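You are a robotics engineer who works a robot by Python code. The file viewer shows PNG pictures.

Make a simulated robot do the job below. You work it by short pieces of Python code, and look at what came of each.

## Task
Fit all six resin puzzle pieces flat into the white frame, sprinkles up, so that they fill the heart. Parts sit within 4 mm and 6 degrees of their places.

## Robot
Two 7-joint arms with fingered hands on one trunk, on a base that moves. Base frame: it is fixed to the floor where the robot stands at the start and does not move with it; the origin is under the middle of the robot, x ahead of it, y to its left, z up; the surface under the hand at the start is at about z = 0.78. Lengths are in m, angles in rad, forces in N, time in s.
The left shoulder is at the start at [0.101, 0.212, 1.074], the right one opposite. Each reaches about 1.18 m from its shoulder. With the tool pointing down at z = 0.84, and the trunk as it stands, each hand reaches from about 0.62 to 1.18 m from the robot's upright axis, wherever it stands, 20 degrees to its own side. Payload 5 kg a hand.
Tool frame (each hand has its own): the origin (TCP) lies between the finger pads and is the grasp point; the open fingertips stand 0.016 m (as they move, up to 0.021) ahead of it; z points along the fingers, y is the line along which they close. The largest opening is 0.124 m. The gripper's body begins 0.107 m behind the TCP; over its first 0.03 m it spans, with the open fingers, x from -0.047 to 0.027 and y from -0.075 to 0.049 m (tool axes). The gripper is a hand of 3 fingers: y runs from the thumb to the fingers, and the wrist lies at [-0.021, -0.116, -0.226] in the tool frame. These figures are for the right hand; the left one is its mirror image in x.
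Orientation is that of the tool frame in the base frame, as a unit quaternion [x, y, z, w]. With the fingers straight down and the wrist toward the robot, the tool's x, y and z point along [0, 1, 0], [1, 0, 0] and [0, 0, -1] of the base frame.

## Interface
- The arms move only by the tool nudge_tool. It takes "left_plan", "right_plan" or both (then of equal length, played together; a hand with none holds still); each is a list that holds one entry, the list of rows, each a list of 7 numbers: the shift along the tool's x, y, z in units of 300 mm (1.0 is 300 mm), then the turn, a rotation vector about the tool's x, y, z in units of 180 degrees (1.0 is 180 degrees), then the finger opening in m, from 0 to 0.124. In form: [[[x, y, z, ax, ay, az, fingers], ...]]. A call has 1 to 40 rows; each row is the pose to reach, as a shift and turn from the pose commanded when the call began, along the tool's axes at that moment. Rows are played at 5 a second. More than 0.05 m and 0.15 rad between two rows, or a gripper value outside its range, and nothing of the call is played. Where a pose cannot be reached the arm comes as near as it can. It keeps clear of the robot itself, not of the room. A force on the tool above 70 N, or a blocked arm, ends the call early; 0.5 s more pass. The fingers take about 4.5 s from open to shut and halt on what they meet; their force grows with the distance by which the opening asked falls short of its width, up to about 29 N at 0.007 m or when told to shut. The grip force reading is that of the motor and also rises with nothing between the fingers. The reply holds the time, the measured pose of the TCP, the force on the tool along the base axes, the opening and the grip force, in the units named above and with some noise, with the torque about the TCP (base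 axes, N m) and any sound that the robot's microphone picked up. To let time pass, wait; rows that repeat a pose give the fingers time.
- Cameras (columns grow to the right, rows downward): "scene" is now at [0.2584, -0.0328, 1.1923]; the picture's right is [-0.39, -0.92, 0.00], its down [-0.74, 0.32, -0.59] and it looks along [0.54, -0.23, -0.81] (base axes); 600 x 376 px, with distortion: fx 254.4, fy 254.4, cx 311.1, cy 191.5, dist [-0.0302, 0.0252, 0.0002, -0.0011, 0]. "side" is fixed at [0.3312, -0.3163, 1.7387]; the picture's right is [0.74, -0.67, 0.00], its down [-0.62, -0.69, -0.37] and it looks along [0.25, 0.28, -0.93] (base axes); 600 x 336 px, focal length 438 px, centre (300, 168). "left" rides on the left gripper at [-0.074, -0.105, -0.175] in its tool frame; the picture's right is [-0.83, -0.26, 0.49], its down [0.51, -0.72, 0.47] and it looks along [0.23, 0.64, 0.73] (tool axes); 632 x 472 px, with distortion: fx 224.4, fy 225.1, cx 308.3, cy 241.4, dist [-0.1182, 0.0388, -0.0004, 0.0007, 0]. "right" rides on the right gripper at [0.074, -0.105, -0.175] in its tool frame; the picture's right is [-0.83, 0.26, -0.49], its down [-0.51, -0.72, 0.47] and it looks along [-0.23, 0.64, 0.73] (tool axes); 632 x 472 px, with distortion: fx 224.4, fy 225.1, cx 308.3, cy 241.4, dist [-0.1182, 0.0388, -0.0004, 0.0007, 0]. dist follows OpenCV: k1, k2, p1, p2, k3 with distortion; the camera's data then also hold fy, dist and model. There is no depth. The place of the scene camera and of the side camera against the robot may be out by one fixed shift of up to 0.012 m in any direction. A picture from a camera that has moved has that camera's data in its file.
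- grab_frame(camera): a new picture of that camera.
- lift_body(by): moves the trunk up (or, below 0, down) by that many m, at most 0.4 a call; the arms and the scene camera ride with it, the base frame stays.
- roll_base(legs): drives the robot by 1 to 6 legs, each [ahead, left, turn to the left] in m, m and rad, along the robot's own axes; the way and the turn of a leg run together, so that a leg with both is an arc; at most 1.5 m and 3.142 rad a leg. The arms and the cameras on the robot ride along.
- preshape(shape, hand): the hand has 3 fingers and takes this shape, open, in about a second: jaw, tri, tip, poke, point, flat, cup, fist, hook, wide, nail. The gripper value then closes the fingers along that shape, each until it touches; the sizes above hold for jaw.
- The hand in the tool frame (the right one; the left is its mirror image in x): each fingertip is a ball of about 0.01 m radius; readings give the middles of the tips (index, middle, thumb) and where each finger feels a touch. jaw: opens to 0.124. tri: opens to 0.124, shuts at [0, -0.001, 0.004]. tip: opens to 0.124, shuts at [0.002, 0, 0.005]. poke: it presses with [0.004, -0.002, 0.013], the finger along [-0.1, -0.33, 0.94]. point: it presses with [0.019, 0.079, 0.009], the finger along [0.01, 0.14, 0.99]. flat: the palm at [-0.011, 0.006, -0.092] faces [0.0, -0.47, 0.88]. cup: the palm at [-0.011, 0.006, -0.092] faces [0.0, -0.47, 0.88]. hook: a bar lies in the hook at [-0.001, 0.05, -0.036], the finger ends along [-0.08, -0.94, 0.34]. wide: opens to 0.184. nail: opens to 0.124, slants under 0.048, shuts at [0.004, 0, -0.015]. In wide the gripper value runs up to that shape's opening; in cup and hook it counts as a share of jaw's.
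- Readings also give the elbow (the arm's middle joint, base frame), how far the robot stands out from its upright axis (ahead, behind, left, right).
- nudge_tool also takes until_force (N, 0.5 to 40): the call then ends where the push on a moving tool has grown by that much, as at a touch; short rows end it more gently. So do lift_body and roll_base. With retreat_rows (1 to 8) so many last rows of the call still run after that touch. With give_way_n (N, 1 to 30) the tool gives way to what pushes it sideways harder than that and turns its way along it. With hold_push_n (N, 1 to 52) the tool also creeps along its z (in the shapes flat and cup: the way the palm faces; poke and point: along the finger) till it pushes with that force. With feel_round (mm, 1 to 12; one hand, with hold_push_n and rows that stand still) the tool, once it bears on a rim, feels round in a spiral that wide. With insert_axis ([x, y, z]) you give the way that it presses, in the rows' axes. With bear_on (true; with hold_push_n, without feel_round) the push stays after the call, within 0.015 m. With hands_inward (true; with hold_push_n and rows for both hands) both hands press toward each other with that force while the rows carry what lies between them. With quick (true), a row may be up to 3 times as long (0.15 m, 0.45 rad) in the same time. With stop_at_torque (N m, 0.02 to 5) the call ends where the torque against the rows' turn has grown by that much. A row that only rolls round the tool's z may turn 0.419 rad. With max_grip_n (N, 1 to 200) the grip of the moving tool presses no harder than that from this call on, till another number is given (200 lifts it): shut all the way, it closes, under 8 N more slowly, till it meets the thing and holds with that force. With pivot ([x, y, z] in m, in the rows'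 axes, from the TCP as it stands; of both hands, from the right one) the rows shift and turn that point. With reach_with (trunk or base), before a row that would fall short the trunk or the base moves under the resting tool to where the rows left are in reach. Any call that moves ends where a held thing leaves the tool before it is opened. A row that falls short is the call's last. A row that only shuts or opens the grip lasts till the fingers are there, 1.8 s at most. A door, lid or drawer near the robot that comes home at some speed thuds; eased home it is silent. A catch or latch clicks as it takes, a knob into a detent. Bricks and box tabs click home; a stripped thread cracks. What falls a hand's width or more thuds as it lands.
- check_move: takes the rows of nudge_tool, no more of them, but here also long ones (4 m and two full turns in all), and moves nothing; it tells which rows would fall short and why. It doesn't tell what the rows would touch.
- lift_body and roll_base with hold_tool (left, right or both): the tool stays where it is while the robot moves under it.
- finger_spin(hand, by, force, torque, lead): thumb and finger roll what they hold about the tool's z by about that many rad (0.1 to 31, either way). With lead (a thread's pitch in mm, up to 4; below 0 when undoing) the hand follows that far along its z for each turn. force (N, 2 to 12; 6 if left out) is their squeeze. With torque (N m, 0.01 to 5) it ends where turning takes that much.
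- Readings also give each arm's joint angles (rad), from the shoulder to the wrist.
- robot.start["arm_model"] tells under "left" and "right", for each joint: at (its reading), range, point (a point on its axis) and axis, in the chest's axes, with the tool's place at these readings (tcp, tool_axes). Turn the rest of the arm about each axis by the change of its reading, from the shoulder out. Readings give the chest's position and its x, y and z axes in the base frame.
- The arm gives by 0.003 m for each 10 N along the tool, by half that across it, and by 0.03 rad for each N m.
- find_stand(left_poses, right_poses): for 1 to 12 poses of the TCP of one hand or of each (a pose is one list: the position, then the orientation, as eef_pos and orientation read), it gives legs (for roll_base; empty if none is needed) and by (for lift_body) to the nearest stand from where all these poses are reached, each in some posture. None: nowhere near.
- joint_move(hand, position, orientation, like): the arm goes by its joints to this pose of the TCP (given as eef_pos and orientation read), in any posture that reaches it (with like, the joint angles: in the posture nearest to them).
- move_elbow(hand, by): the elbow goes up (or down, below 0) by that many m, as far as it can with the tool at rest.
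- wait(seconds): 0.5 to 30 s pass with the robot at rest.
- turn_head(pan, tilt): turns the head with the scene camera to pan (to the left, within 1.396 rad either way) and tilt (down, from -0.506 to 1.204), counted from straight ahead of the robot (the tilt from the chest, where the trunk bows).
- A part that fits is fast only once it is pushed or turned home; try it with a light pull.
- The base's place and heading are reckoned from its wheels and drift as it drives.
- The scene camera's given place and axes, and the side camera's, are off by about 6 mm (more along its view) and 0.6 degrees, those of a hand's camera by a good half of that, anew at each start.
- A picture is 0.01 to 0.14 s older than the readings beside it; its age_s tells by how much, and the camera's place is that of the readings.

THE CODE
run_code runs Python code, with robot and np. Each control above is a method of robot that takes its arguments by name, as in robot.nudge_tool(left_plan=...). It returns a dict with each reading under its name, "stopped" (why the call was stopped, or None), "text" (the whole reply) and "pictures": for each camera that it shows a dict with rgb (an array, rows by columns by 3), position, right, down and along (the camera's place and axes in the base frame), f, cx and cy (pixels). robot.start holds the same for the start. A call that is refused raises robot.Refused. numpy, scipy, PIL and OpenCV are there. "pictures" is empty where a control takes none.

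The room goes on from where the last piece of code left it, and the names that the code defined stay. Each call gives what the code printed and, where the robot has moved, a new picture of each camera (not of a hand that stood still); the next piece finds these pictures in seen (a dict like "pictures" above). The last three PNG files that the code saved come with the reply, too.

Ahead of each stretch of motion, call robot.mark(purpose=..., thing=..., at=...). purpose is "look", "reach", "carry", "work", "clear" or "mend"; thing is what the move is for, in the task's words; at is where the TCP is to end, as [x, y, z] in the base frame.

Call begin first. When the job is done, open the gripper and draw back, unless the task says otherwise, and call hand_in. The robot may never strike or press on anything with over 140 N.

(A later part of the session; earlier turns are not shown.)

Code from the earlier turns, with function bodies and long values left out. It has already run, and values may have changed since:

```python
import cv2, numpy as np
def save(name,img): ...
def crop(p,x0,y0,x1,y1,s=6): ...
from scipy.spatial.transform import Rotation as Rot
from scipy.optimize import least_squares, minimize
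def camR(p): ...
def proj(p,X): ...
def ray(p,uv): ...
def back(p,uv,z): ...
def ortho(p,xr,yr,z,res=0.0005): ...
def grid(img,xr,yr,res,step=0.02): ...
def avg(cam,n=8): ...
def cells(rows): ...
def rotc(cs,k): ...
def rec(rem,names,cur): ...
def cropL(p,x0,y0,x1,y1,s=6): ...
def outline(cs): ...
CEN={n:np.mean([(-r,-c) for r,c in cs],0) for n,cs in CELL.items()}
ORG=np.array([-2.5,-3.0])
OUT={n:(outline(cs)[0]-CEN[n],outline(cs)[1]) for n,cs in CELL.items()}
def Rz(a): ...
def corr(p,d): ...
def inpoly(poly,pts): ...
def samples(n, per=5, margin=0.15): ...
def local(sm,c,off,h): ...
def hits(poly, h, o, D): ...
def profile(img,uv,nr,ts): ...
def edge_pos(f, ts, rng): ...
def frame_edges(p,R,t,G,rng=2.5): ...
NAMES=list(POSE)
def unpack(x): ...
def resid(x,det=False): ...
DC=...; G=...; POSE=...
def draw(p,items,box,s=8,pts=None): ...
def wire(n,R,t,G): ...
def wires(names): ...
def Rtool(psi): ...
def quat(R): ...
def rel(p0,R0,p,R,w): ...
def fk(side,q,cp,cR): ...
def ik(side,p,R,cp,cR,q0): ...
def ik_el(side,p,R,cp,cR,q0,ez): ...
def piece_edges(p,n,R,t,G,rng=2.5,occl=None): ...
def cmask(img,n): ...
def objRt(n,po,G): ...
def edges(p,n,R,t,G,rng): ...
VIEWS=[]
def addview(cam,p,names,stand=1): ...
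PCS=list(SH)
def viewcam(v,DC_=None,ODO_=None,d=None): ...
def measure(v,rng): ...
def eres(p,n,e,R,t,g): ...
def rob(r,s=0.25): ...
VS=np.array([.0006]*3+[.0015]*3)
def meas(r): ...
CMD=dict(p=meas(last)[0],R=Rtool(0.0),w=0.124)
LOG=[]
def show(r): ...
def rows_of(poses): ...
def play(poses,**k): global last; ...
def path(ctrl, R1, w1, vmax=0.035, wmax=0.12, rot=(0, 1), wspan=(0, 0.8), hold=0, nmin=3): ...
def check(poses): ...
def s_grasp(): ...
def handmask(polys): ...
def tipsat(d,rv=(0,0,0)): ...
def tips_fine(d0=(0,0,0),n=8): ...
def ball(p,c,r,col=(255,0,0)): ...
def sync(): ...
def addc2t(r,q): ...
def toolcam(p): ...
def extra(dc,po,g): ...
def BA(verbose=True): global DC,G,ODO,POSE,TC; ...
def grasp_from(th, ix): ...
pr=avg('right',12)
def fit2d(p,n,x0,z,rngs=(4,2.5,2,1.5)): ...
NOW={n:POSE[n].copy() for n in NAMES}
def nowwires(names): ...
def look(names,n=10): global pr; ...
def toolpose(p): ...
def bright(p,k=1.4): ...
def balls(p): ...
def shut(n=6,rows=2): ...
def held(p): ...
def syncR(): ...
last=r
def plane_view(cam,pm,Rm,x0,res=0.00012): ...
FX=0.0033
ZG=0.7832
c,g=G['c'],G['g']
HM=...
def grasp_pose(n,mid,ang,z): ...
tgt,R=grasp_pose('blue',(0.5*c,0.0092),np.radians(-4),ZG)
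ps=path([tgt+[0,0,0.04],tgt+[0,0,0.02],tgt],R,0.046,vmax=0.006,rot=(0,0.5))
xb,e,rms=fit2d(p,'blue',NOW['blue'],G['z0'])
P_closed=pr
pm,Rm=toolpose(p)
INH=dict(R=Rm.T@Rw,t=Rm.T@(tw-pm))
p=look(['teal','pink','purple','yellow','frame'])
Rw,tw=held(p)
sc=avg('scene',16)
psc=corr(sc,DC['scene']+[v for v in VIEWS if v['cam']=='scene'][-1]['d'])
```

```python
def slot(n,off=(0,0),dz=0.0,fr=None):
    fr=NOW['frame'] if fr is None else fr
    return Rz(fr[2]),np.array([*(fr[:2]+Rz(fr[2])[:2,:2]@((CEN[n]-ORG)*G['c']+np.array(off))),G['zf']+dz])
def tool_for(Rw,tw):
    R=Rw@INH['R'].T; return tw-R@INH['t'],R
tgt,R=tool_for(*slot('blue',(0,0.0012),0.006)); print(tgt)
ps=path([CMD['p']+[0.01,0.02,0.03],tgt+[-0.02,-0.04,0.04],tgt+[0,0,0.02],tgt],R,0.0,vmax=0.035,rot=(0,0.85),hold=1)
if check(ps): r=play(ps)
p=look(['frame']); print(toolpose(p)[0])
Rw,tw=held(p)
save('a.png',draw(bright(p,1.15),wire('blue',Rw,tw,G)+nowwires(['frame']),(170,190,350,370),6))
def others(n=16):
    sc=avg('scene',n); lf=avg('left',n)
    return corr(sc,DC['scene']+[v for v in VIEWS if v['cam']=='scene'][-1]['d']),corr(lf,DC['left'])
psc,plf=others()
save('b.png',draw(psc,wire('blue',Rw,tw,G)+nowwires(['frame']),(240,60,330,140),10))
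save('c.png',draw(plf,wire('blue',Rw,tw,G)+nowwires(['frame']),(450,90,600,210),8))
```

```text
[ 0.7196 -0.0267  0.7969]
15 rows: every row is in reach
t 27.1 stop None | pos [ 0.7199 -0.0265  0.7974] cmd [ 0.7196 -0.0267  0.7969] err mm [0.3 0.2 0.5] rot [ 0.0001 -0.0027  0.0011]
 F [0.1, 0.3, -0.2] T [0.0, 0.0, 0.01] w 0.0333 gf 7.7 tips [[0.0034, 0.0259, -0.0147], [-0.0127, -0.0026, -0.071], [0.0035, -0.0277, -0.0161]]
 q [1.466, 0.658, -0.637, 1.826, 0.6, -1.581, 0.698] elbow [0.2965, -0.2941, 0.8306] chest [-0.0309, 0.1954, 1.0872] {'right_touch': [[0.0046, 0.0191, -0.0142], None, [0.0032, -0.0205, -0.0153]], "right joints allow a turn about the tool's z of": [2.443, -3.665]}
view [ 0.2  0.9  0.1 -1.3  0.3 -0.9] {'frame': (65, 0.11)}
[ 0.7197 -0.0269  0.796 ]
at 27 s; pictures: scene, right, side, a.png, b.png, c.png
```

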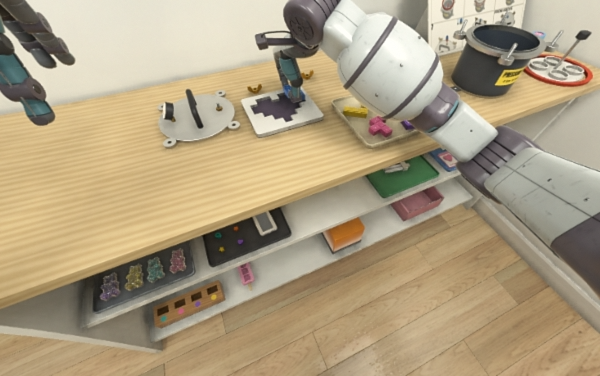

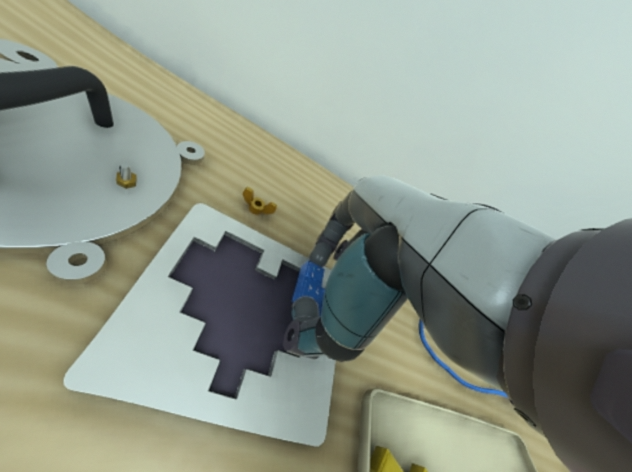

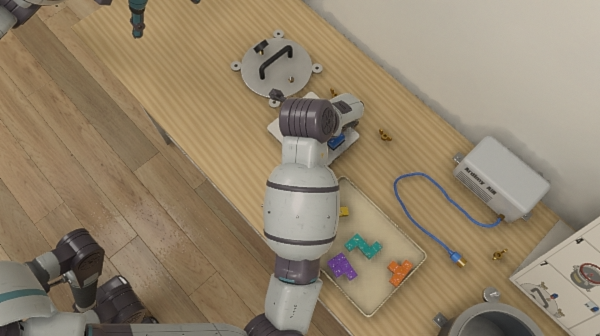

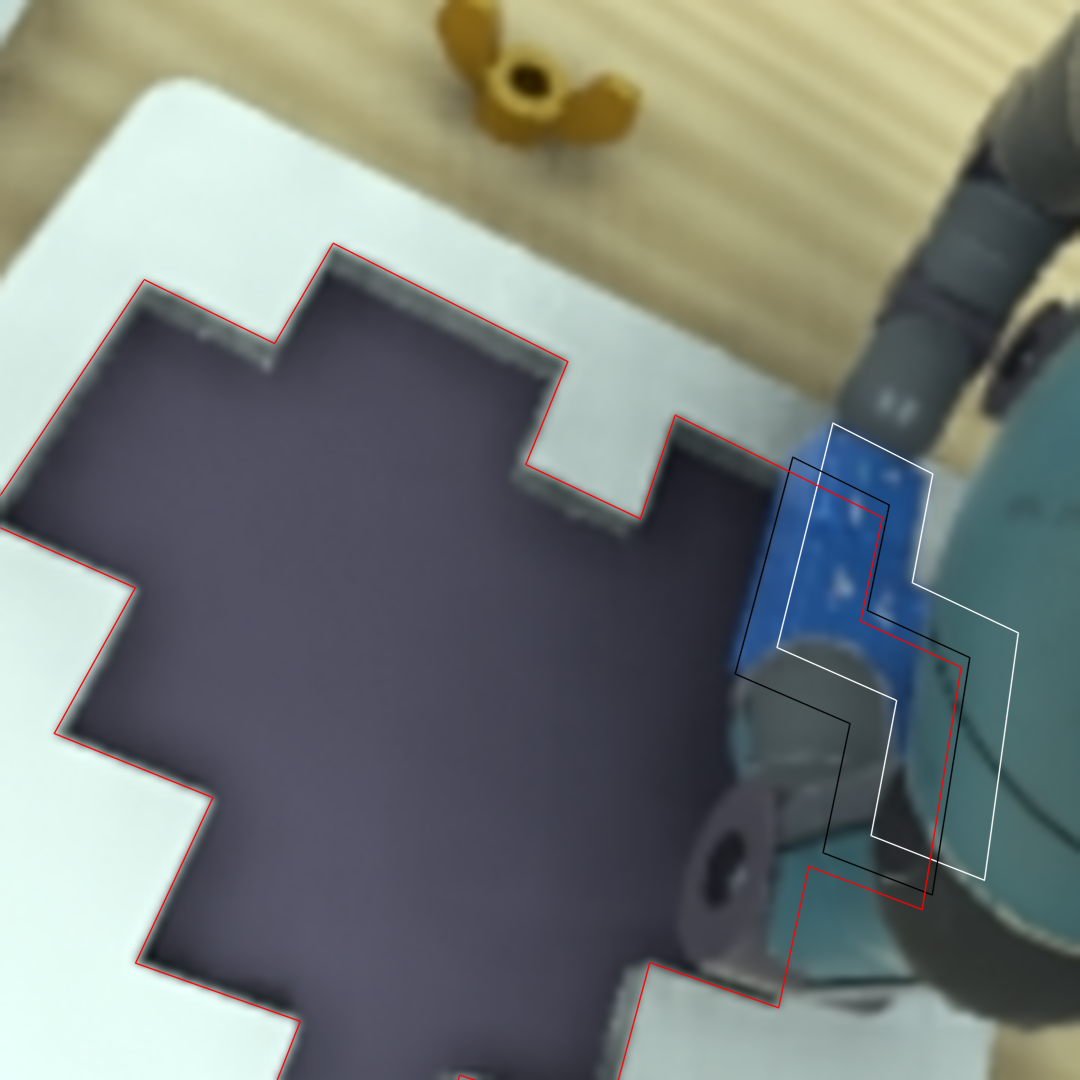

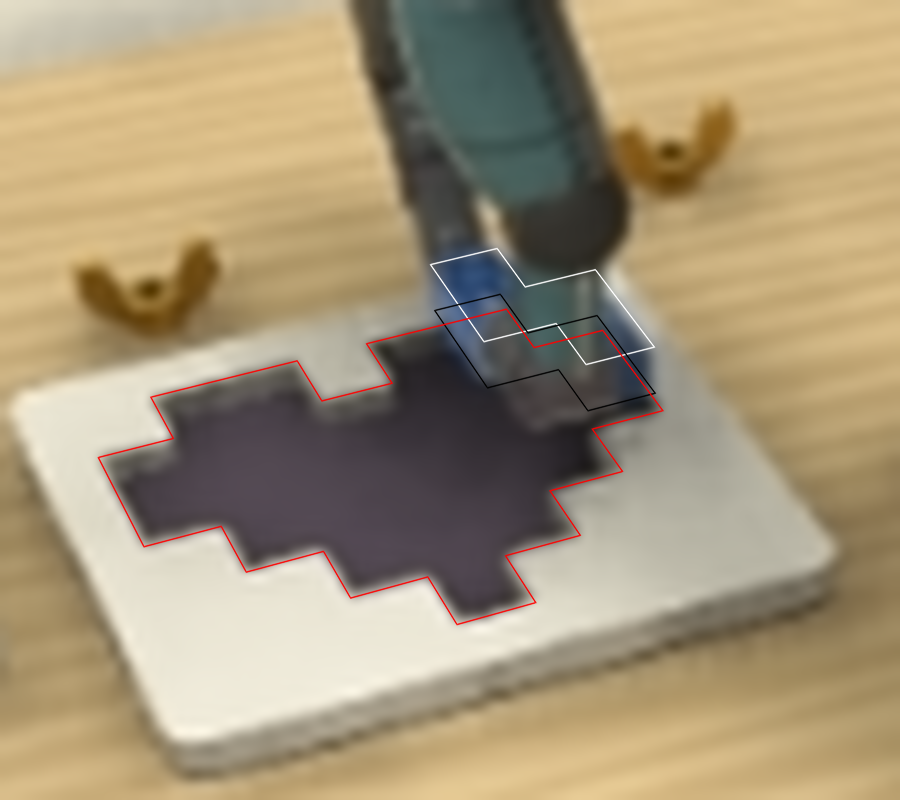

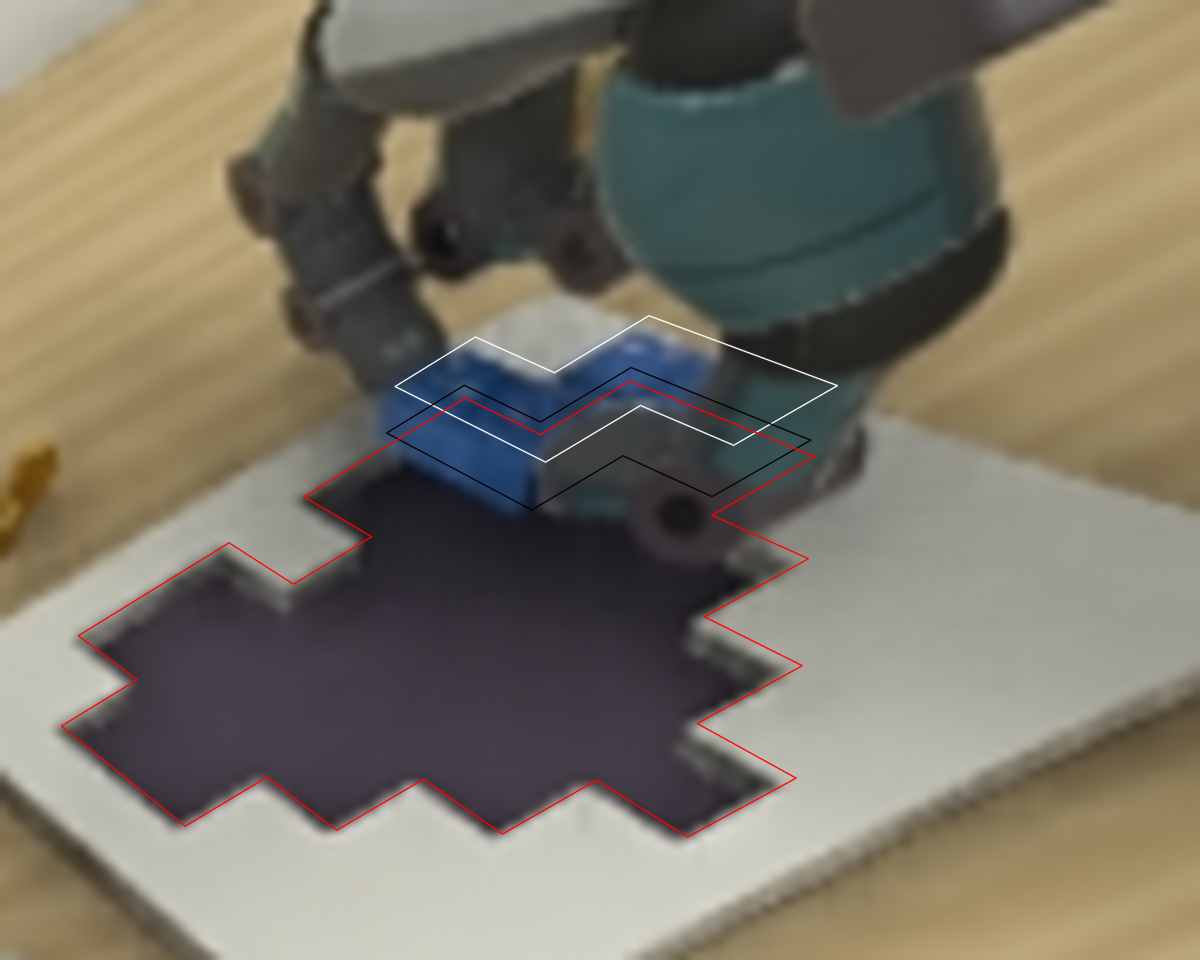

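```python
print([(i,v['cam'],len(v['obs'])) for i,v in enumerate(VIEWS)])
BA()
for n in NAMES:
    if n!='blue': NOW[n]=POSE[n].copy()
def multifit(n,cams,x0,z,rngs=(2,1.5)):
    x=np.array(x0,float)
    for rng in rngs:
        es=[(p,edges(p,n,Rz(x[2]),np.array([x[0],x[1],z]),G,rng)) for p in cams]; es=[a for a in es if a[1] is not None]
        f=lambda x:np.concatenate([eres(p,n,e,Rz(x[2]),np.array([x[0],x[1],z]),G)*e['w'] for p,e in es])
        s=least_squares(f,x,loss='cauchy',f_scale=0.25,x_scale=[1e-3,1e-3,0.03]); x=s.x
    return x,[len(e['w']) for p,e in es],np.sqrt(np.mean(s.fun**2))
for i in (11,12,14): print(i,fit2d(viewcam(VIEWS[i]),'blue',NOW['blue'],G['z0'],(2,1.5))[0])
xb,ns,rms=multifit('blue',[viewcam(VIEWS[i]) for i in (11,12,14)],NOW['blue'],G['z0']); print(xb,ns,rms)
def toptex(p,n,R,t,res=0.0003,ext=0.036):
    xs=np.arange(ext,-ext,-res); X,Y=np.meshgrid(xs,xs,indexing='ij')
    uv=proj(p,np.stack([X,Y,0*X+G['h']+0.0006],-1)@R.T+t).astype(np.float32)
    return cv2.remap(p['rgb'].astype(np.float32),uv[...,0],uv[...,1],cv2.INTER_CUBIC),uv,np.stack([X,Y],-1)
pm,Rm=toolpose(viewcam(VIEWS[15])); Rw,tw=objRt('blue',xb,G); INH=dict(R=Rm.T@Rw,t=Rm.T@(tw-pm))
ims=[toptex(viewcam(VIEWS[i]),'blue',*objRt('blue',xb,G))[0] for i in (11,12,14,15)]+[toptex(viewcam(VIEWS[i]),'blue',*held(viewcam(VIEWS[i])))[0] for i in (16,17)]
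def ol(im,n,res=0.0003,ext=0.036):
    im=np.clip(cv2.resize(im,None,fx=2,fy=2)*1.4,0,255).astype(np.uint8); q=OUT[n][0]*G['c']-OUT[n][1]*G['g']
    cv2.polylines(im,[np.round(((ext-q[:,::-1])/res*2+0.5)*16).astype(np.int32)],True,(255,255,255),1,cv2.LINE_AA,4); return im
ims=[ol(i,'blue') for i in ims]
save('a.png',np.vstack([np.hstack(ims[:3]),np.hstack(ims[3:])]))
```

```text
[(0, 'scene', 7), (1, 'side', 7), (2, 'left', 1), (3, 'right', 6), (4, 'scene', 7), (5, 'left', 1), (6, 'right', 7), (7, 'right', 7), (8, 'right', 6), (9, 'right', 5), (10, 'right', 5), (11, 'right', 5), (12, 'right', 5), (13, 'scene', 5), (14, 'right', 5), (15, 'right', 5), (16, 'right', 5), (17, 'right', 1)]
{'c': '19.99+-0.03', 'g': '0.53+-0.03', 'h': '13.38+-0.09', 'gf': '0.23+-0.04', 'z0': '786.54+-0.55', 'zf': '793.98+-0.58', 'bl': '162.72+-17.39', 'bc': '-205.92+-28.03'} odo [ 0.003  -0.0035 -0.0012]
right [ 0.0052 -0.0007 -0.001   0.006  -0.001   0.0059] [0.0005 0.0005 0.0008 0.0009 0.001  0.0013]
teal [ 0.5702 -0.2614] -91.67 [0.0006 0.0006 0.0019]
pink [ 0.5193 -0.1763] -79.86 [0.0006 0.0006 0.0019]
purple [ 0.5047 -0.2616] 80.62 [0.0006 0.0006 0.0021]
orange [ 0.588  -0.3504] 6.85 [0.0007 0.0006 0.0044]
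blue [ 0.5087 -0.3362] 12.17 [0.0006 0.0006 0.0039]
yellow [ 0.59   -0.1562] -34.69 [0.0007 0.0006 0.0025]
frame [0.6799 0.0153] 0.68 [0.0008 0.0007 0.0016]
right [ 0.2  0.6 -0.9  0.6  1.2  0.2] {'teal': (56, 0.4), 'pink': (56, 0.48), 'purple': (48, 0.47), 'orange': (47, 0.42), 'blue': (49, 0.53), 'yellow': (45, 0.61), 'frame': (70, 0.09)}
right [-0.  -0.4  0.1 -0.1 -1.4  0.8] {'teal': (62, 0.22), 'pink': (46, 0.48), 'purple': (35, 0.39), 'orange': (26, 0.18), 'blue': (29, 0.23), 'yellow': (41, 0.26), 'frame': (70, 0.12)}
right [ 0.3  0.4 -0.3  0.3 -1.2  0.6] {'teal': (59, 0.2), 'pink': (41, 0.35), 'purple': (33, 0.22), 'orange': (25, 0.23), 'yellow': (33, 0.16), 'frame': (37, 0.12)}
right [-0.   0.5 -0.1 -0.5 -0.4 -0.4] {'teal': (55, 0.19), 'pink': (39, 0.23), 'purple': (34, 0.24), 'yellow': (33, 0.19), 'frame': (40, 0.15)}
right [ 0.2 -0.8  0.3  0.8 -0.8 -0.4] {'teal': (59, 0.21), 'pink': (40, 0.3), 'purple': (33, 0.38), 'yellow': (34, 0.21), 'frame': (40, 0.1)}
right [-0.5 -0.5 -0.5  1.5 -1.2  0.5] {'teal': (60, 0.24), 'pink': (39, 0.22), 'purple': (35, 0.39), 'yellow': (35, 0.35), 'frame': (46, 0.11)}
right [0.3 0.2 0.3 0.2 1.7 1.6] {'teal': (63, 0.24), 'pink': (43, 0.31), 'purple': (40, 0.69), 'yellow': (42, 0.54), 'frame': (140, 0.18)}
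scene [ 0.1 -0.1  0.   0.2  0.5  0.5] {'teal': (33, 0.75), 'pink': (36, 0.29), 'purple': (26, 0.69), 'yellow': (50, 0.38), 'frame': (70, 0.09)}
right [-0.4  0.  -0.3 -0.2  0.1 -0.6] {'teal': (59, 0.27), 'pink': (39, 0.41), 'purple': (33, 0.21), 'yellow': (33, 0.27), 'frame': (122, 0.14)}
right [-0.4  0.  -0.4 -0.4  0.4 -0.5] {'teal': (59, 0.26), 'pink': (39, 0.49), 'purple': (33, 0.23), 'yellow': (35, 0.32), 'frame': (122, 0.14)}
right [ 0.5  0.1  0.6 -0.4  1.1 -0.6] {'teal': (61, 0.19), 'pink': (39, 0.16), 'purple': (33, 0.22), 'yellow': (40, 0.38), 'frame': (140, 0.15)}
right [ 0.   0.3  0.1 -0.8  0.3 -0.4] {'frame': (65, 0.12)}
11 [ 0.5375 -0.3234  0.2032]
12 [ 0.5371 -0.3235  0.2075]
14 None
[ 0.5374 -0.3235  0.2051] [29, 22, 10] 0.22157226377353212
at 27 s; pictures: a.png
```

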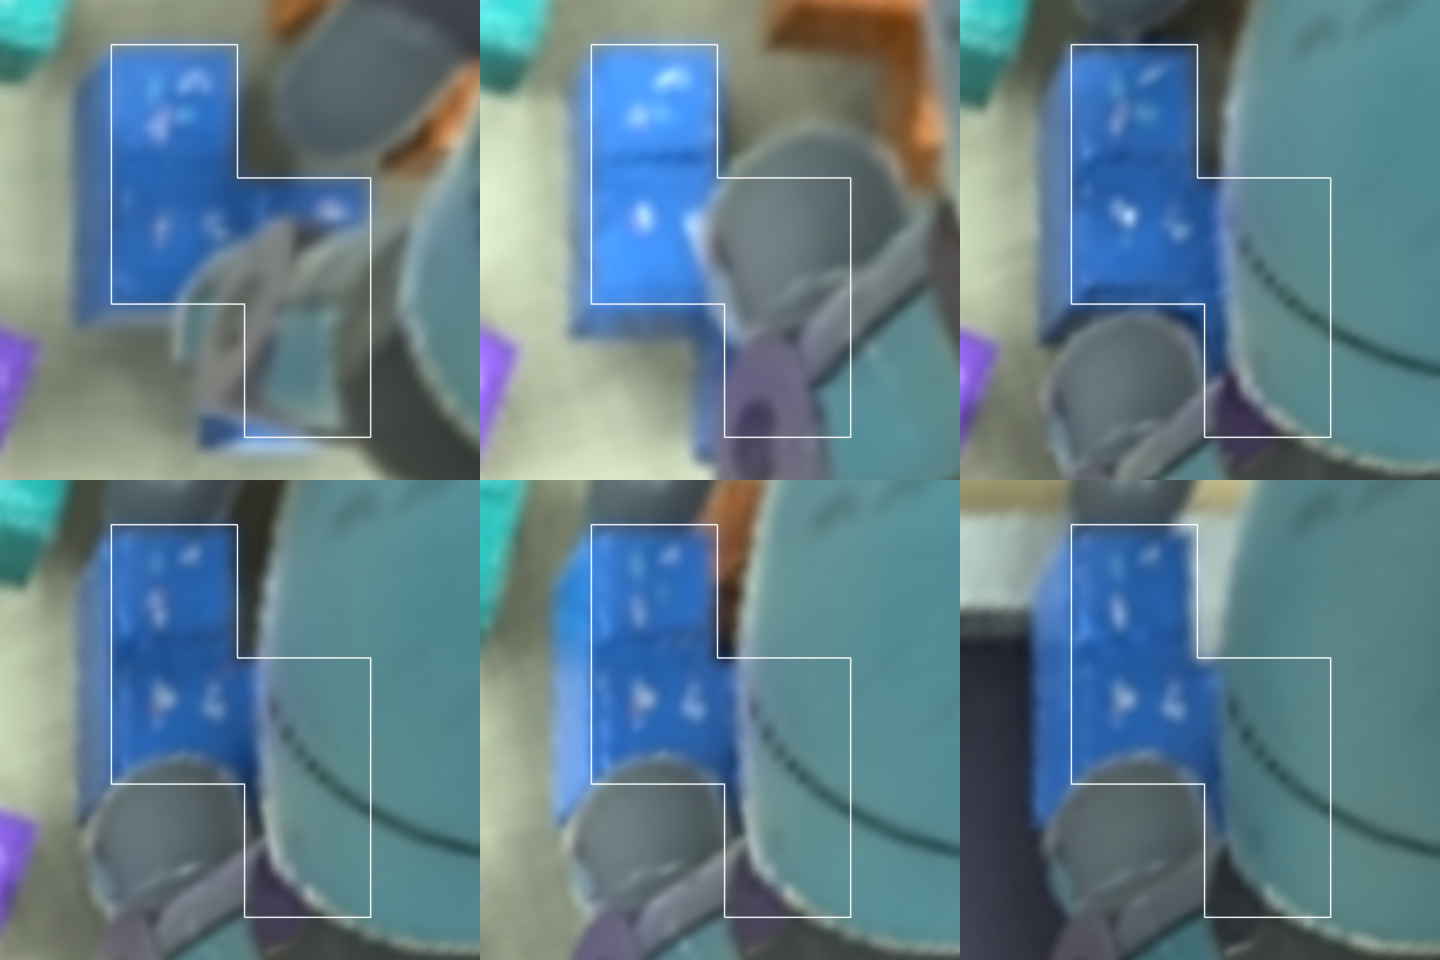

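```python
def register(p,names=('frame',),sig=VS*1.5):
    d=np.zeros(6)
    for rng in (3,1.5):
        q=corr(p,d); ob={n:edges(q,n,*objRt(n,NOW[n],G),G,rng) for n in names}; ob={n:e for n,e in ob.items() if e is not None}
        f=lambda d:np.concatenate([rob(eres(corr(p,d),n,e,*objRt(n,NOW[n],G),G)*e['w'],0.25 if rng<2 else 1.0) for n,e in ob.items()]+[d/sig])
        d=least_squares(f,d,x_scale=VS).x
    return corr(p,d)
def sidecam(n=16):
    q=dict(viewcam(VIEWS[1])); q['rgb']=avg('side',n)['rgb']; return q
def fitheld(n,cams,R0,t0,sig=(.001,.001,.0005,.03,.03,.015),rngs=(2.5,1.5),wts=None):
    x=np.zeros(6); piv=np.array([0,0,G['h']]); sig=np.array(sig)
    def pose(x):
        R=Rot.from_rotvec(x[3:]).as_matrix()@R0; return R,t0+R0@piv+x[:3]-R@piv
    wts=wts or [1]+[0.6]*(len(cams)-1)
    for rng in rngs:
        es=[(p,piece_edges(p,n,*pose(x),G,rng),w) for p,w in zip(cams,wts)]
        f=lambda x:np.concatenate([rob(eres(p,n,e,*pose(x),G)*e['w'],0.35 if rng<2 else 1.0)*w for p,e,w in es if e is not None]+[x/sig])
        s=least_squares(f,x,x_scale=sig); x=s.x
    sd=np.sqrt(np.diag(np.linalg.inv(s.jac.T@s.jac)))
    print('held fit mm',np.round(x[:3]*1000,2),'deg',np.round(np.degrees(x[3:]),2),'sd',np.round(sd[:3]*1000,2),np.round(np.degrees(sd[3:]),2),[None if e is None else (len(e['w']),round(float(np.sqrt(np.mean(eres(p,n,e,*pose(x),G)**2))),2)) for p,e,w in es])
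    return (*pose(x),[e for p,e,w in es])
def report(n,R,t):
    Rs,ts=slot(n); print(n,'vs place: mm',np.round(Rs.T@(t-ts)*1000,2),'deg',np.round(np.degrees(Rot.from_matrix(Rs.T@R).as_rotvec()),2))
def panel(cams,n,R,t,es=None,half=(42,26,22,22),size=620,extra=()):
    ims=[]
    for i,q in enumerate(cams):
        u,v_=np.round(proj(q,t+[0,0,0.007])).astype(int); hf=half[i]; Hh,Ww=q['rgb'].shape[:2]
        u=int(np.clip(u,hf,Ww-hf)); v_=int(np.clip(v_,hf,Hh-hf)); s_=int(np.ceil(size/2/hf))
        im=draw(bright(q,1.25),wire(n,R,t,G)+nowwires(['frame'])+list(extra),(u-hf,v_-hf,u+hf,v_+hf),s_,None if es is None or es[i] is None else es[i]['uv'])
        ims.append(cv2.resize(im,(size,size),interpolation=cv2.INTER_AREA))
    return np.vstack([np.hstack(ims[:2]),np.hstack(ims[2:])])
p=viewcam(VIEWS[-1])
def fingermask(p,grow=1.5):
    pm,Rm=toolpose(PR[0]); tp=np.array(last['right_fingertips']); ix,th=tp[0],tp[2]
    segs=[(th,th+[0,-0.028,-0.014],0.0108),(th+[0.012,-0.028,-0.014],th+[-0.012,-0.028,-0.014],0.012),(th+[0,-0.028,-0.014],np.array([0,-0.058,-0.065]),0.014),(np.array([0,-0.056,-0.072]),np.array([0,-0.04,-0.12]),0.022),
          (ix+[0,0.017,-0.009],ix+[0,0.036,-0.034],0.0095)]
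    m=np.zeros(p['rgb'].shape[:2],np.uint8)
    for a,b,r_ in segs:
        pts=np.vstack([proj(p,ball(p,pm+Rm@q,r_)[0]) for q in (a,b)]); cv2.fillConvexPoly(m,cv2.convexHull(np.round(pts*16).astype(np.int32)),1,cv2.LINE_8,4)
    m=cv2.dilate(m,np.ones((3,3),np.uint8))>0
    if p['rgb'].shape[0]==472 and np.linalg.norm(p['position']-pm)<0.25: m|=handmask([[(345,235),(328,272),(321,295),(318,322),(330,372),(632,472),(632,150),(350,185)]])
    return m
def allcams(p):
    PR[0]=p; psc,plf=others(); cams=[p,plf,psc,sidecam()]
    for q in cams: q['mask']=fingermask(q)
    cams[1]=register(cams[1]); cams[2]=register(cams[2]); return cams
PR=[p]; cams=allcams(p)
Rw,tw=held(p); report('blue',Rw,tw)
R1,t1,es=fitheld('blue',cams[:1],Rw,tw); report('blue',R1,t1)
R2,t2,es=fitheld('blue',cams,Rw,tw); report('blue',R2,t2)
save('a.png',panel(cams,'blue',R2,t2,es))
```

```text
blue vs place: mm [0.26 1.34 5.06] deg [-0.11 -0.17 -0.53]
held fit mm [-0.5   0.26 -0.05] deg [0.43 0.47 0.1 ] sd [0.5  0.26 0.46] [1.28 1.24 0.58] [(20, 0.23)]
blue vs place: mm [-0.35  1.71  5.02] deg [ 0.33  0.3  -0.42]
held fit mm [-0.27  0.36  0.3 ] deg [0.32 0.66 0.13] sd [0.39 0.21 0.34] [1.12 1.03 0.49] [(20, 0.24), (26, 0.37), (5, 0.42), (18, 0.2)]
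blue vs place: mm [-0.16  1.78  5.36] deg [ 0.22  0.49 -0.4 ]
at 27 s; pictures: a.png
```

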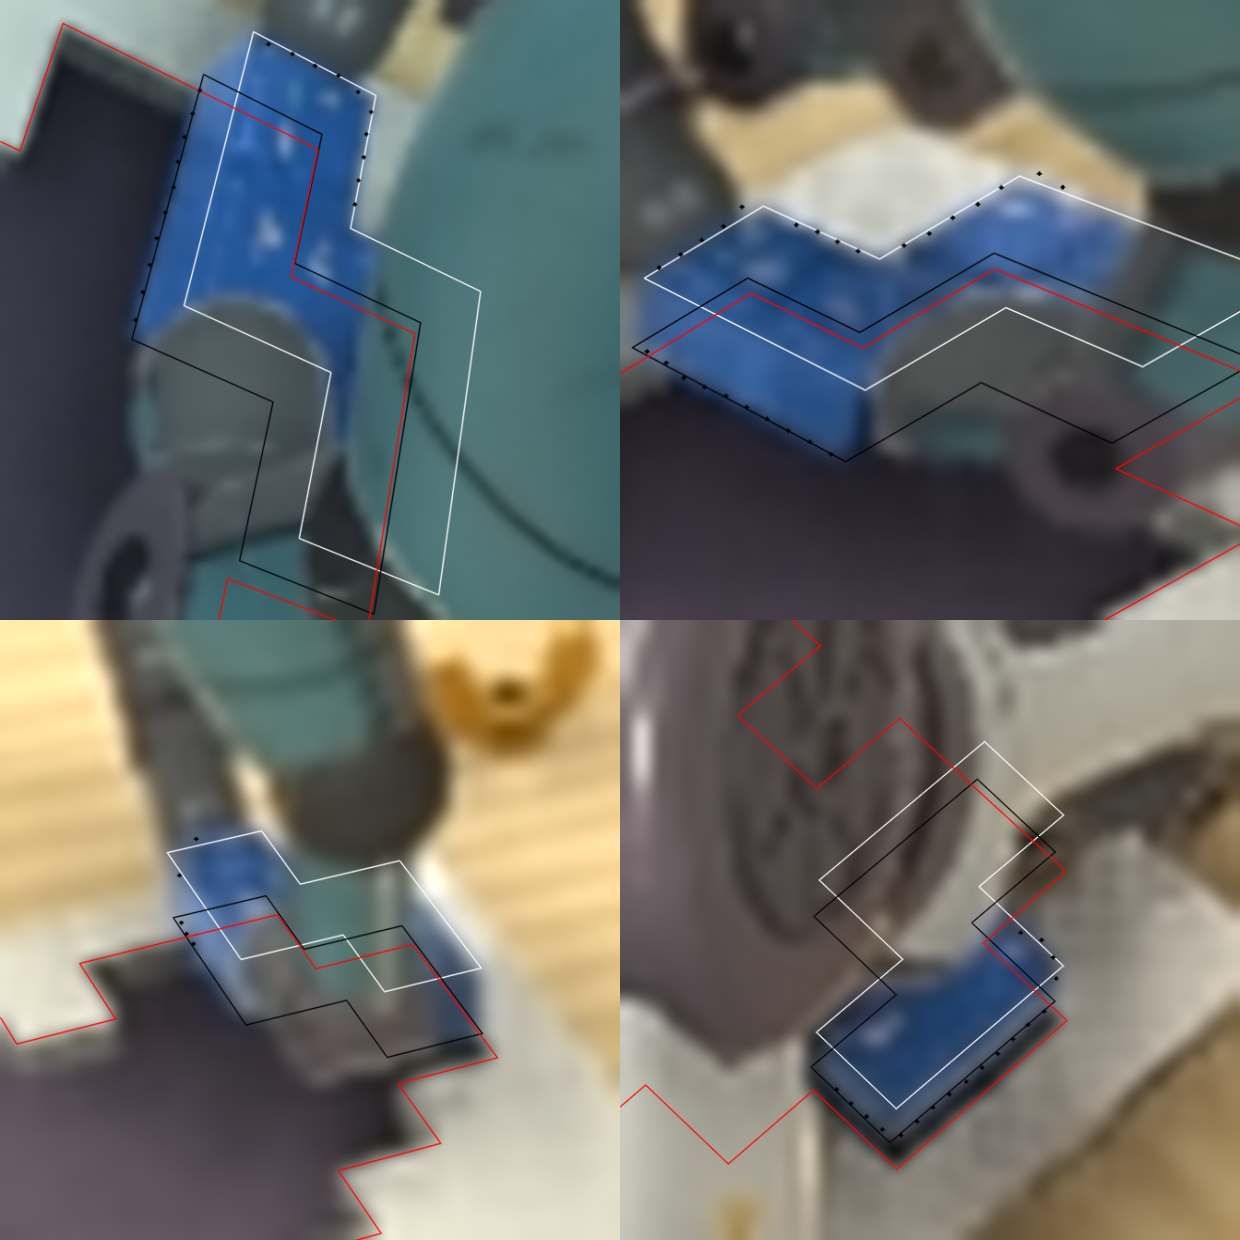

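```python
def sethand(p,R,t):
    global INH
    pm,Rm=toolpose(p); INH=dict(R=Rm.T@R,t=Rm.T@(t-pm))
def correct(R,t,Rs,ts,level=False):
    # commanded tool pose that takes the piece from (R,t) to (Rs,ts)
    rv=Rot.from_matrix(Rs@R.T).as_rotvec()
    if not level: rv[:2]=0
    dR=Rot.from_rotvec(rv).as_matrix(); return ts+dR@(CMD['p']-t),dR@CMD['R']
def lower(tgt,R,step=0.0013,lat=2,f=2.5):
    p0,R0=CMD['p'],CMD['R']; N=max(lat,int(np.ceil((p0[2]-tgt[2])/step))); rv=Rot.from_matrix(R@R0.T).as_rotvec(); ps=[]
    for i in range(1,N+1):
        a=min(1,i/lat); ps.append((np.array([*(p0[:2]+a*(tgt[:2]-p0[:2])),p0[2]+(tgt[2]-p0[2])*i/N]),Rot.from_rotvec(rv*a).as_matrix()@R0,CMD['w']))
    r=play(ps,until_force=f)
    if r['stopped']: sync()
    return r
def play(poses,**k):
    global last
    r=robot.nudge_tool(right_plan=[rows_of(poses)],**k); last=r
    CMD.update(p=np.array(poses[-1][0],float),R=poses[-1][1],w=poses[-1][2])
    show(r); LOG.append((dict(CMD),{a:b for a,b in r.items() if a!='pictures'}))
    return r
def inspect(n,names=('frame',),sig=(.001,.001,.0007,.03,.03,.015),extra=()):
    global p,cams
    p=look(list(names)); cams=allcams(p)
    Rw,tw=held(p); report(n,Rw,tw)
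    R1,t1,es=fitheld(n,cams[:1],Rw,tw,sig); report(n,R1,t1)
    R2,t2,es=fitheld(n,cams,Rw,tw,sig); report(n,R2,t2)
    save('a.png',panel(cams,n,R2,t2,es,extra=extra)); return R2,t2
HM=[(345,235),(328,272),(321,295),(305,294),(291,305),(282,335),(284,352),(330,372),(632,472),(632,150),(350,185),(322,228),(330,240)]
sethand(p,R2,t2)
tgt,R=correct(R2,t2,*slot('blue',(0,0.0009),-0.0055)); print(tgt)
r=lower(tgt,R)
R2,t2=inspect('blue')
```

```text
[ 0.7197 -0.0275  0.786 ]
t 29.7 stop stopped in row 9 (right hand): the force on the tool changed by as much as was asked; the commanded pose now lies on the row's line, as far along as the tool got | pos [ 0.7195 -0.0272  0.7875] cmd [ 0.7197 -0.0275  0.786 ] err mm [-0.2  0.3  1.5] rot [-0.0014 -0.004   0.0055]
 F [0.2, -0.3, 0.2] T [0.0, -0.03, -0.02] w 0.0341 gf 7.7 tips [[0.0036, 0.0256, -0.0146], [-0.0127, -0.0026, -0.071], [0.0045, -0.0289, -0.0159]]
 q [1.45, 0.661, -0.637, 1.824, 0.599, -1.56, 0.689] elbow [0.2885, -0.2946, 0.8256] chest [-0.0309, 0.1954, 1.0872] {'right_touch': [[0.003, 0.0196, -0.0116], None, [0.0037, -0.0203, -0.0146]], "right joints allow a turn about the tool's z of": [2.443, -3.665], 'stopped in row 9 (right hand)': "the force on the tool changed by as much as was asked; the commanded pose now lies on the row's line, as far along as the tool got"}
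cmd shift mm [-0.02  0.15  0.87] spread [0.36 0.39 0.18]
view [ 0.4 -0.9 -0.1  0.5  0.6  0.2] {'frame': (64, 0.1)}
blue vs place: mm [-0.17  0.48 -3.99] deg [0.14 0.42 0.13]
held fit mm [-0.4   0.67 -0.04] deg [ 0.58 -1.8  -0.86] sd [0.55 0.33 0.61] [1.29 1.33 0.62] [(20, 0.35)]
blue vs place: mm [-0.14  1.29 -4.02] deg [ 0.7  -1.4  -0.73]
held fit mm [-0.64  0.77 -0.08] deg [ 1.16 -2.31 -1.14] sd [0.41 0.27 0.45] [1.1  1.16 0.58] [(20, 0.25), (27, 0.19), (8, 0.32), (12, 0.62)]
blue vs place: mm [-0.26  1.52 -4.06] deg [ 1.27 -1.91 -1.  ]
at 30 s; pictures: scene, right, side, a.png
```

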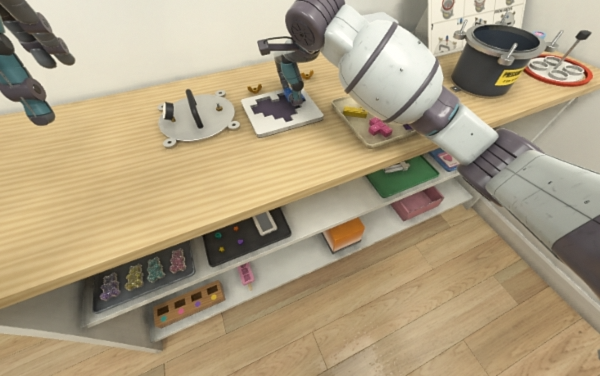

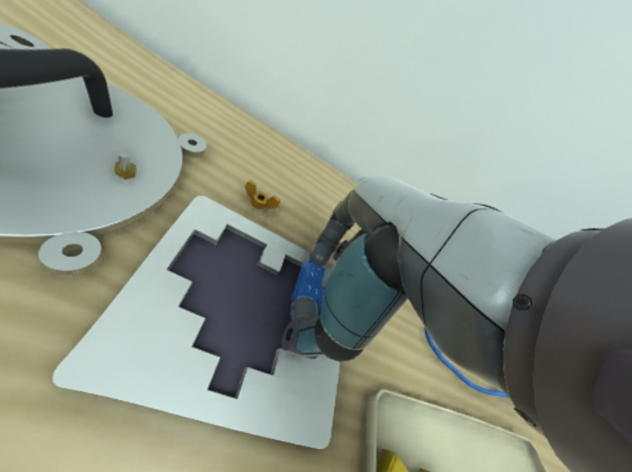

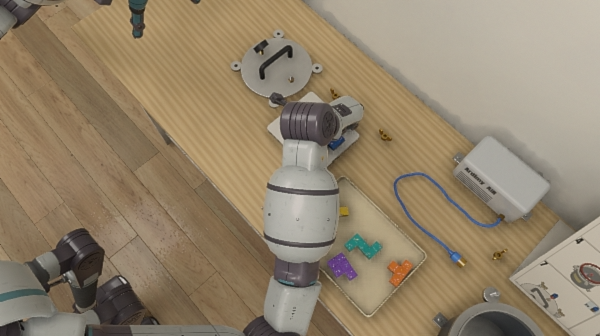

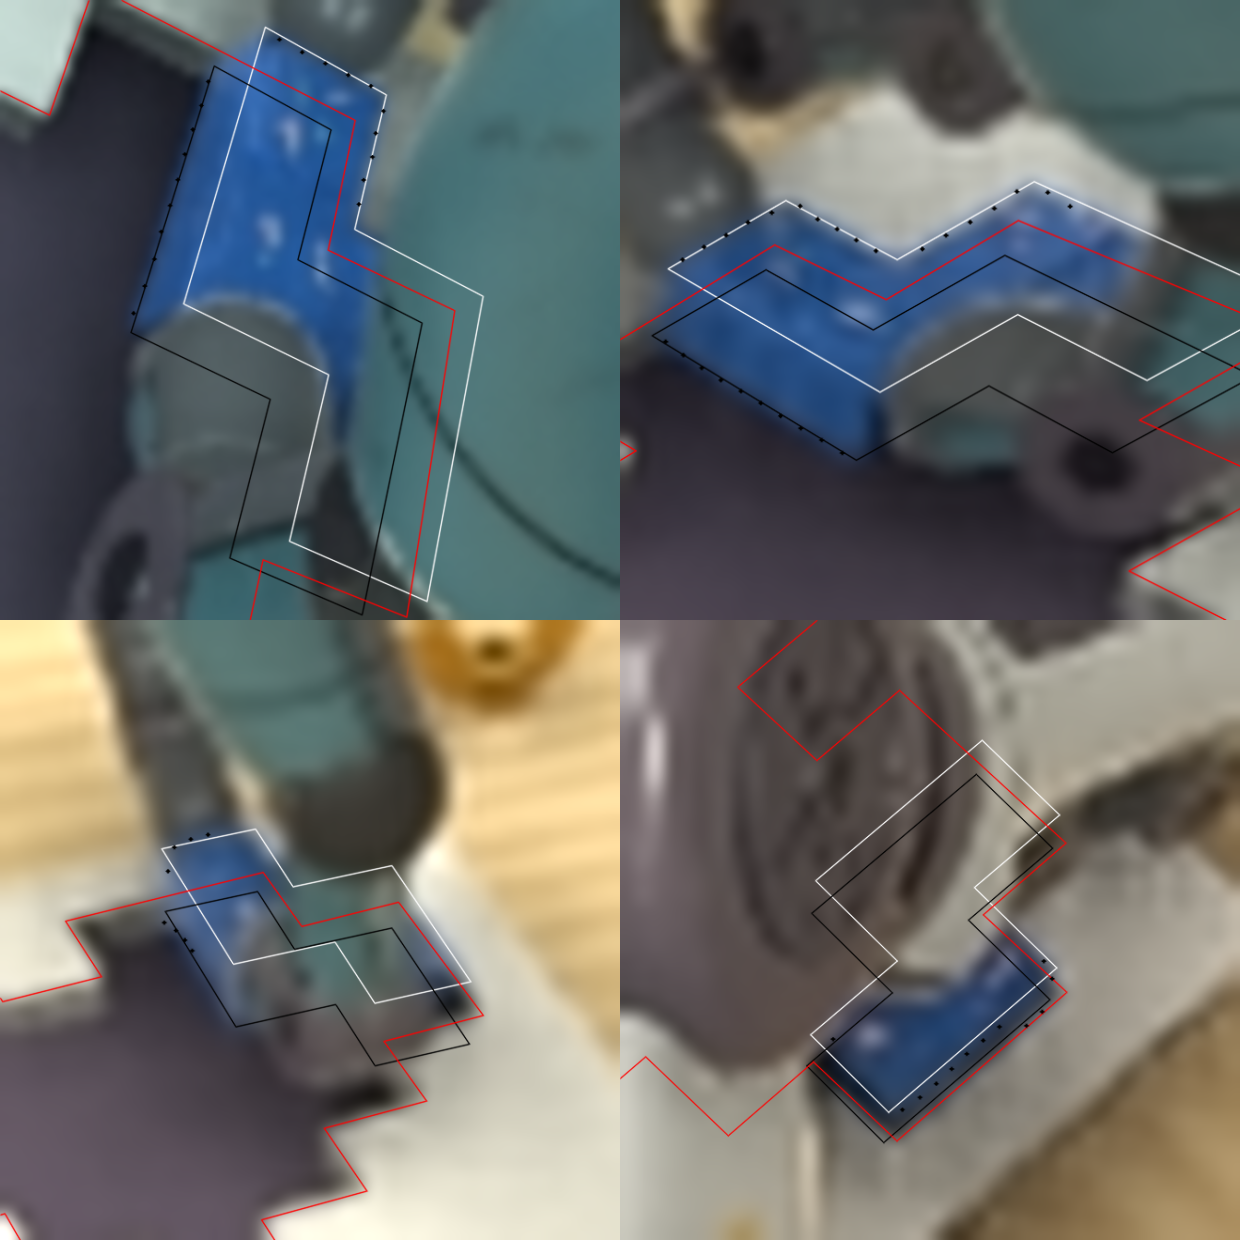

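```python
Rs,ts=slot('blue',(-0.0001,0.0001),t2[2]-G['zf']+0.0003); Rs=Rz(np.radians(-0.3))@Rs
tgt,R=correct(R2,t2,Rs,ts); print(tgt)
r=play([((CMD['p']+tgt)/2,R,0.0),(tgt,R,0.0)])
robot.mark(purpose='clear',thing='blue puzzle piece',at=[float(tgt[0]),float(tgt[1]),float(tgt[2]+0.022)])
def release(w,up=0.022):
    p0,R0=CMD['p'],CMD['R']
    return play([(p0,R0,w),(p0+[0,0,0.002],R0,w),(p0+[0,0,0.008],R0,w),(p0+[0,0,0.016],R0,w),(p0+[0,0,up],R0,w)])
r=release(0.044)
p=look(['frame']); cams=allcams(p)
R2,t2,es=fitheld('blue',cams,*slot('blue',dz=-0.0072),sig=(.002,.002,.002,.05,.05,.04),rngs=(3,2,1.5)); report('blue',R2,t2)
save('a.png',panel(cams,'blue',R2,t2,es))
```

```text
[ 0.7198 -0.0287  0.7872]
t 30.4 stop None | pos [ 0.7185 -0.0282  0.7868] cmd [ 0.7198 -0.0287  0.7872] err mm [-1.3  0.5 -0.4] rot [-0.0013 -0.0012 -0.0011]
 F [-0.5, 0.5, -0.3] T [0.01, -0.02, -0.01] w 0.0341 gf 8.1 tips [[0.0036, 0.0256, -0.0146], [-0.0127, -0.0026, -0.071], [0.0045, -0.0289, -0.0159]]
 q [1.45, 0.665, -0.635, 1.824, 0.604, -1.557, 0.681] elbow [0.2885, -0.2926, 0.829] chest [-0.0309, 0.1954, 1.0872] {'right_touch': [[0.0016, 0.0198, -0.0115], None, [0.0038, -0.0201, -0.015]], "right joints allow a turn about the tool's z of": [2.269, -3.665]}
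t 32.6 stop None | pos [ 0.7184 -0.0289  0.8091] cmd [ 0.7198 -0.0287  0.8092] err mm [-1.4 -0.2 -0.1] rot [-0.0013 -0.0012 -0.0011]
 F [-0.7, 0.5, -0.6] T [0.02, 0.03, 0.02] w 0.0447 gf 0.1 tips [[0.0044, 0.032, -0.0132], [-0.0133, -0.0052, -0.0573], [0.0027, -0.0327, -0.0167]]
 q [1.478, 0.661, -0.623, 1.831, 0.621, -1.592, 0.677] elbow [0.2957, -0.2957, 0.8347] chest [-0.0309, 0.1954, 1.0872] {"right joints allow a turn about the tool's z of": [2.269, -3.665]}
view [-0.1 -0.7  0.8  1.  -0.1 -0.5] {'frame': (68, 0.15)}
held fit mm [-0.66  0.57  0.94] deg [ 1.23 -0.25  0.73] sd [0.31 0.28 0.44] [1.25 1.07 0.61] [(26, 0.13), (34, 0.25), (24, 0.9), (15, 0.35)]
blue vs place: mm [-0.59  0.86 -6.26] deg [ 1.23 -0.26  0.73]
at 33 s; pictures: scene, right, side, a.png
```

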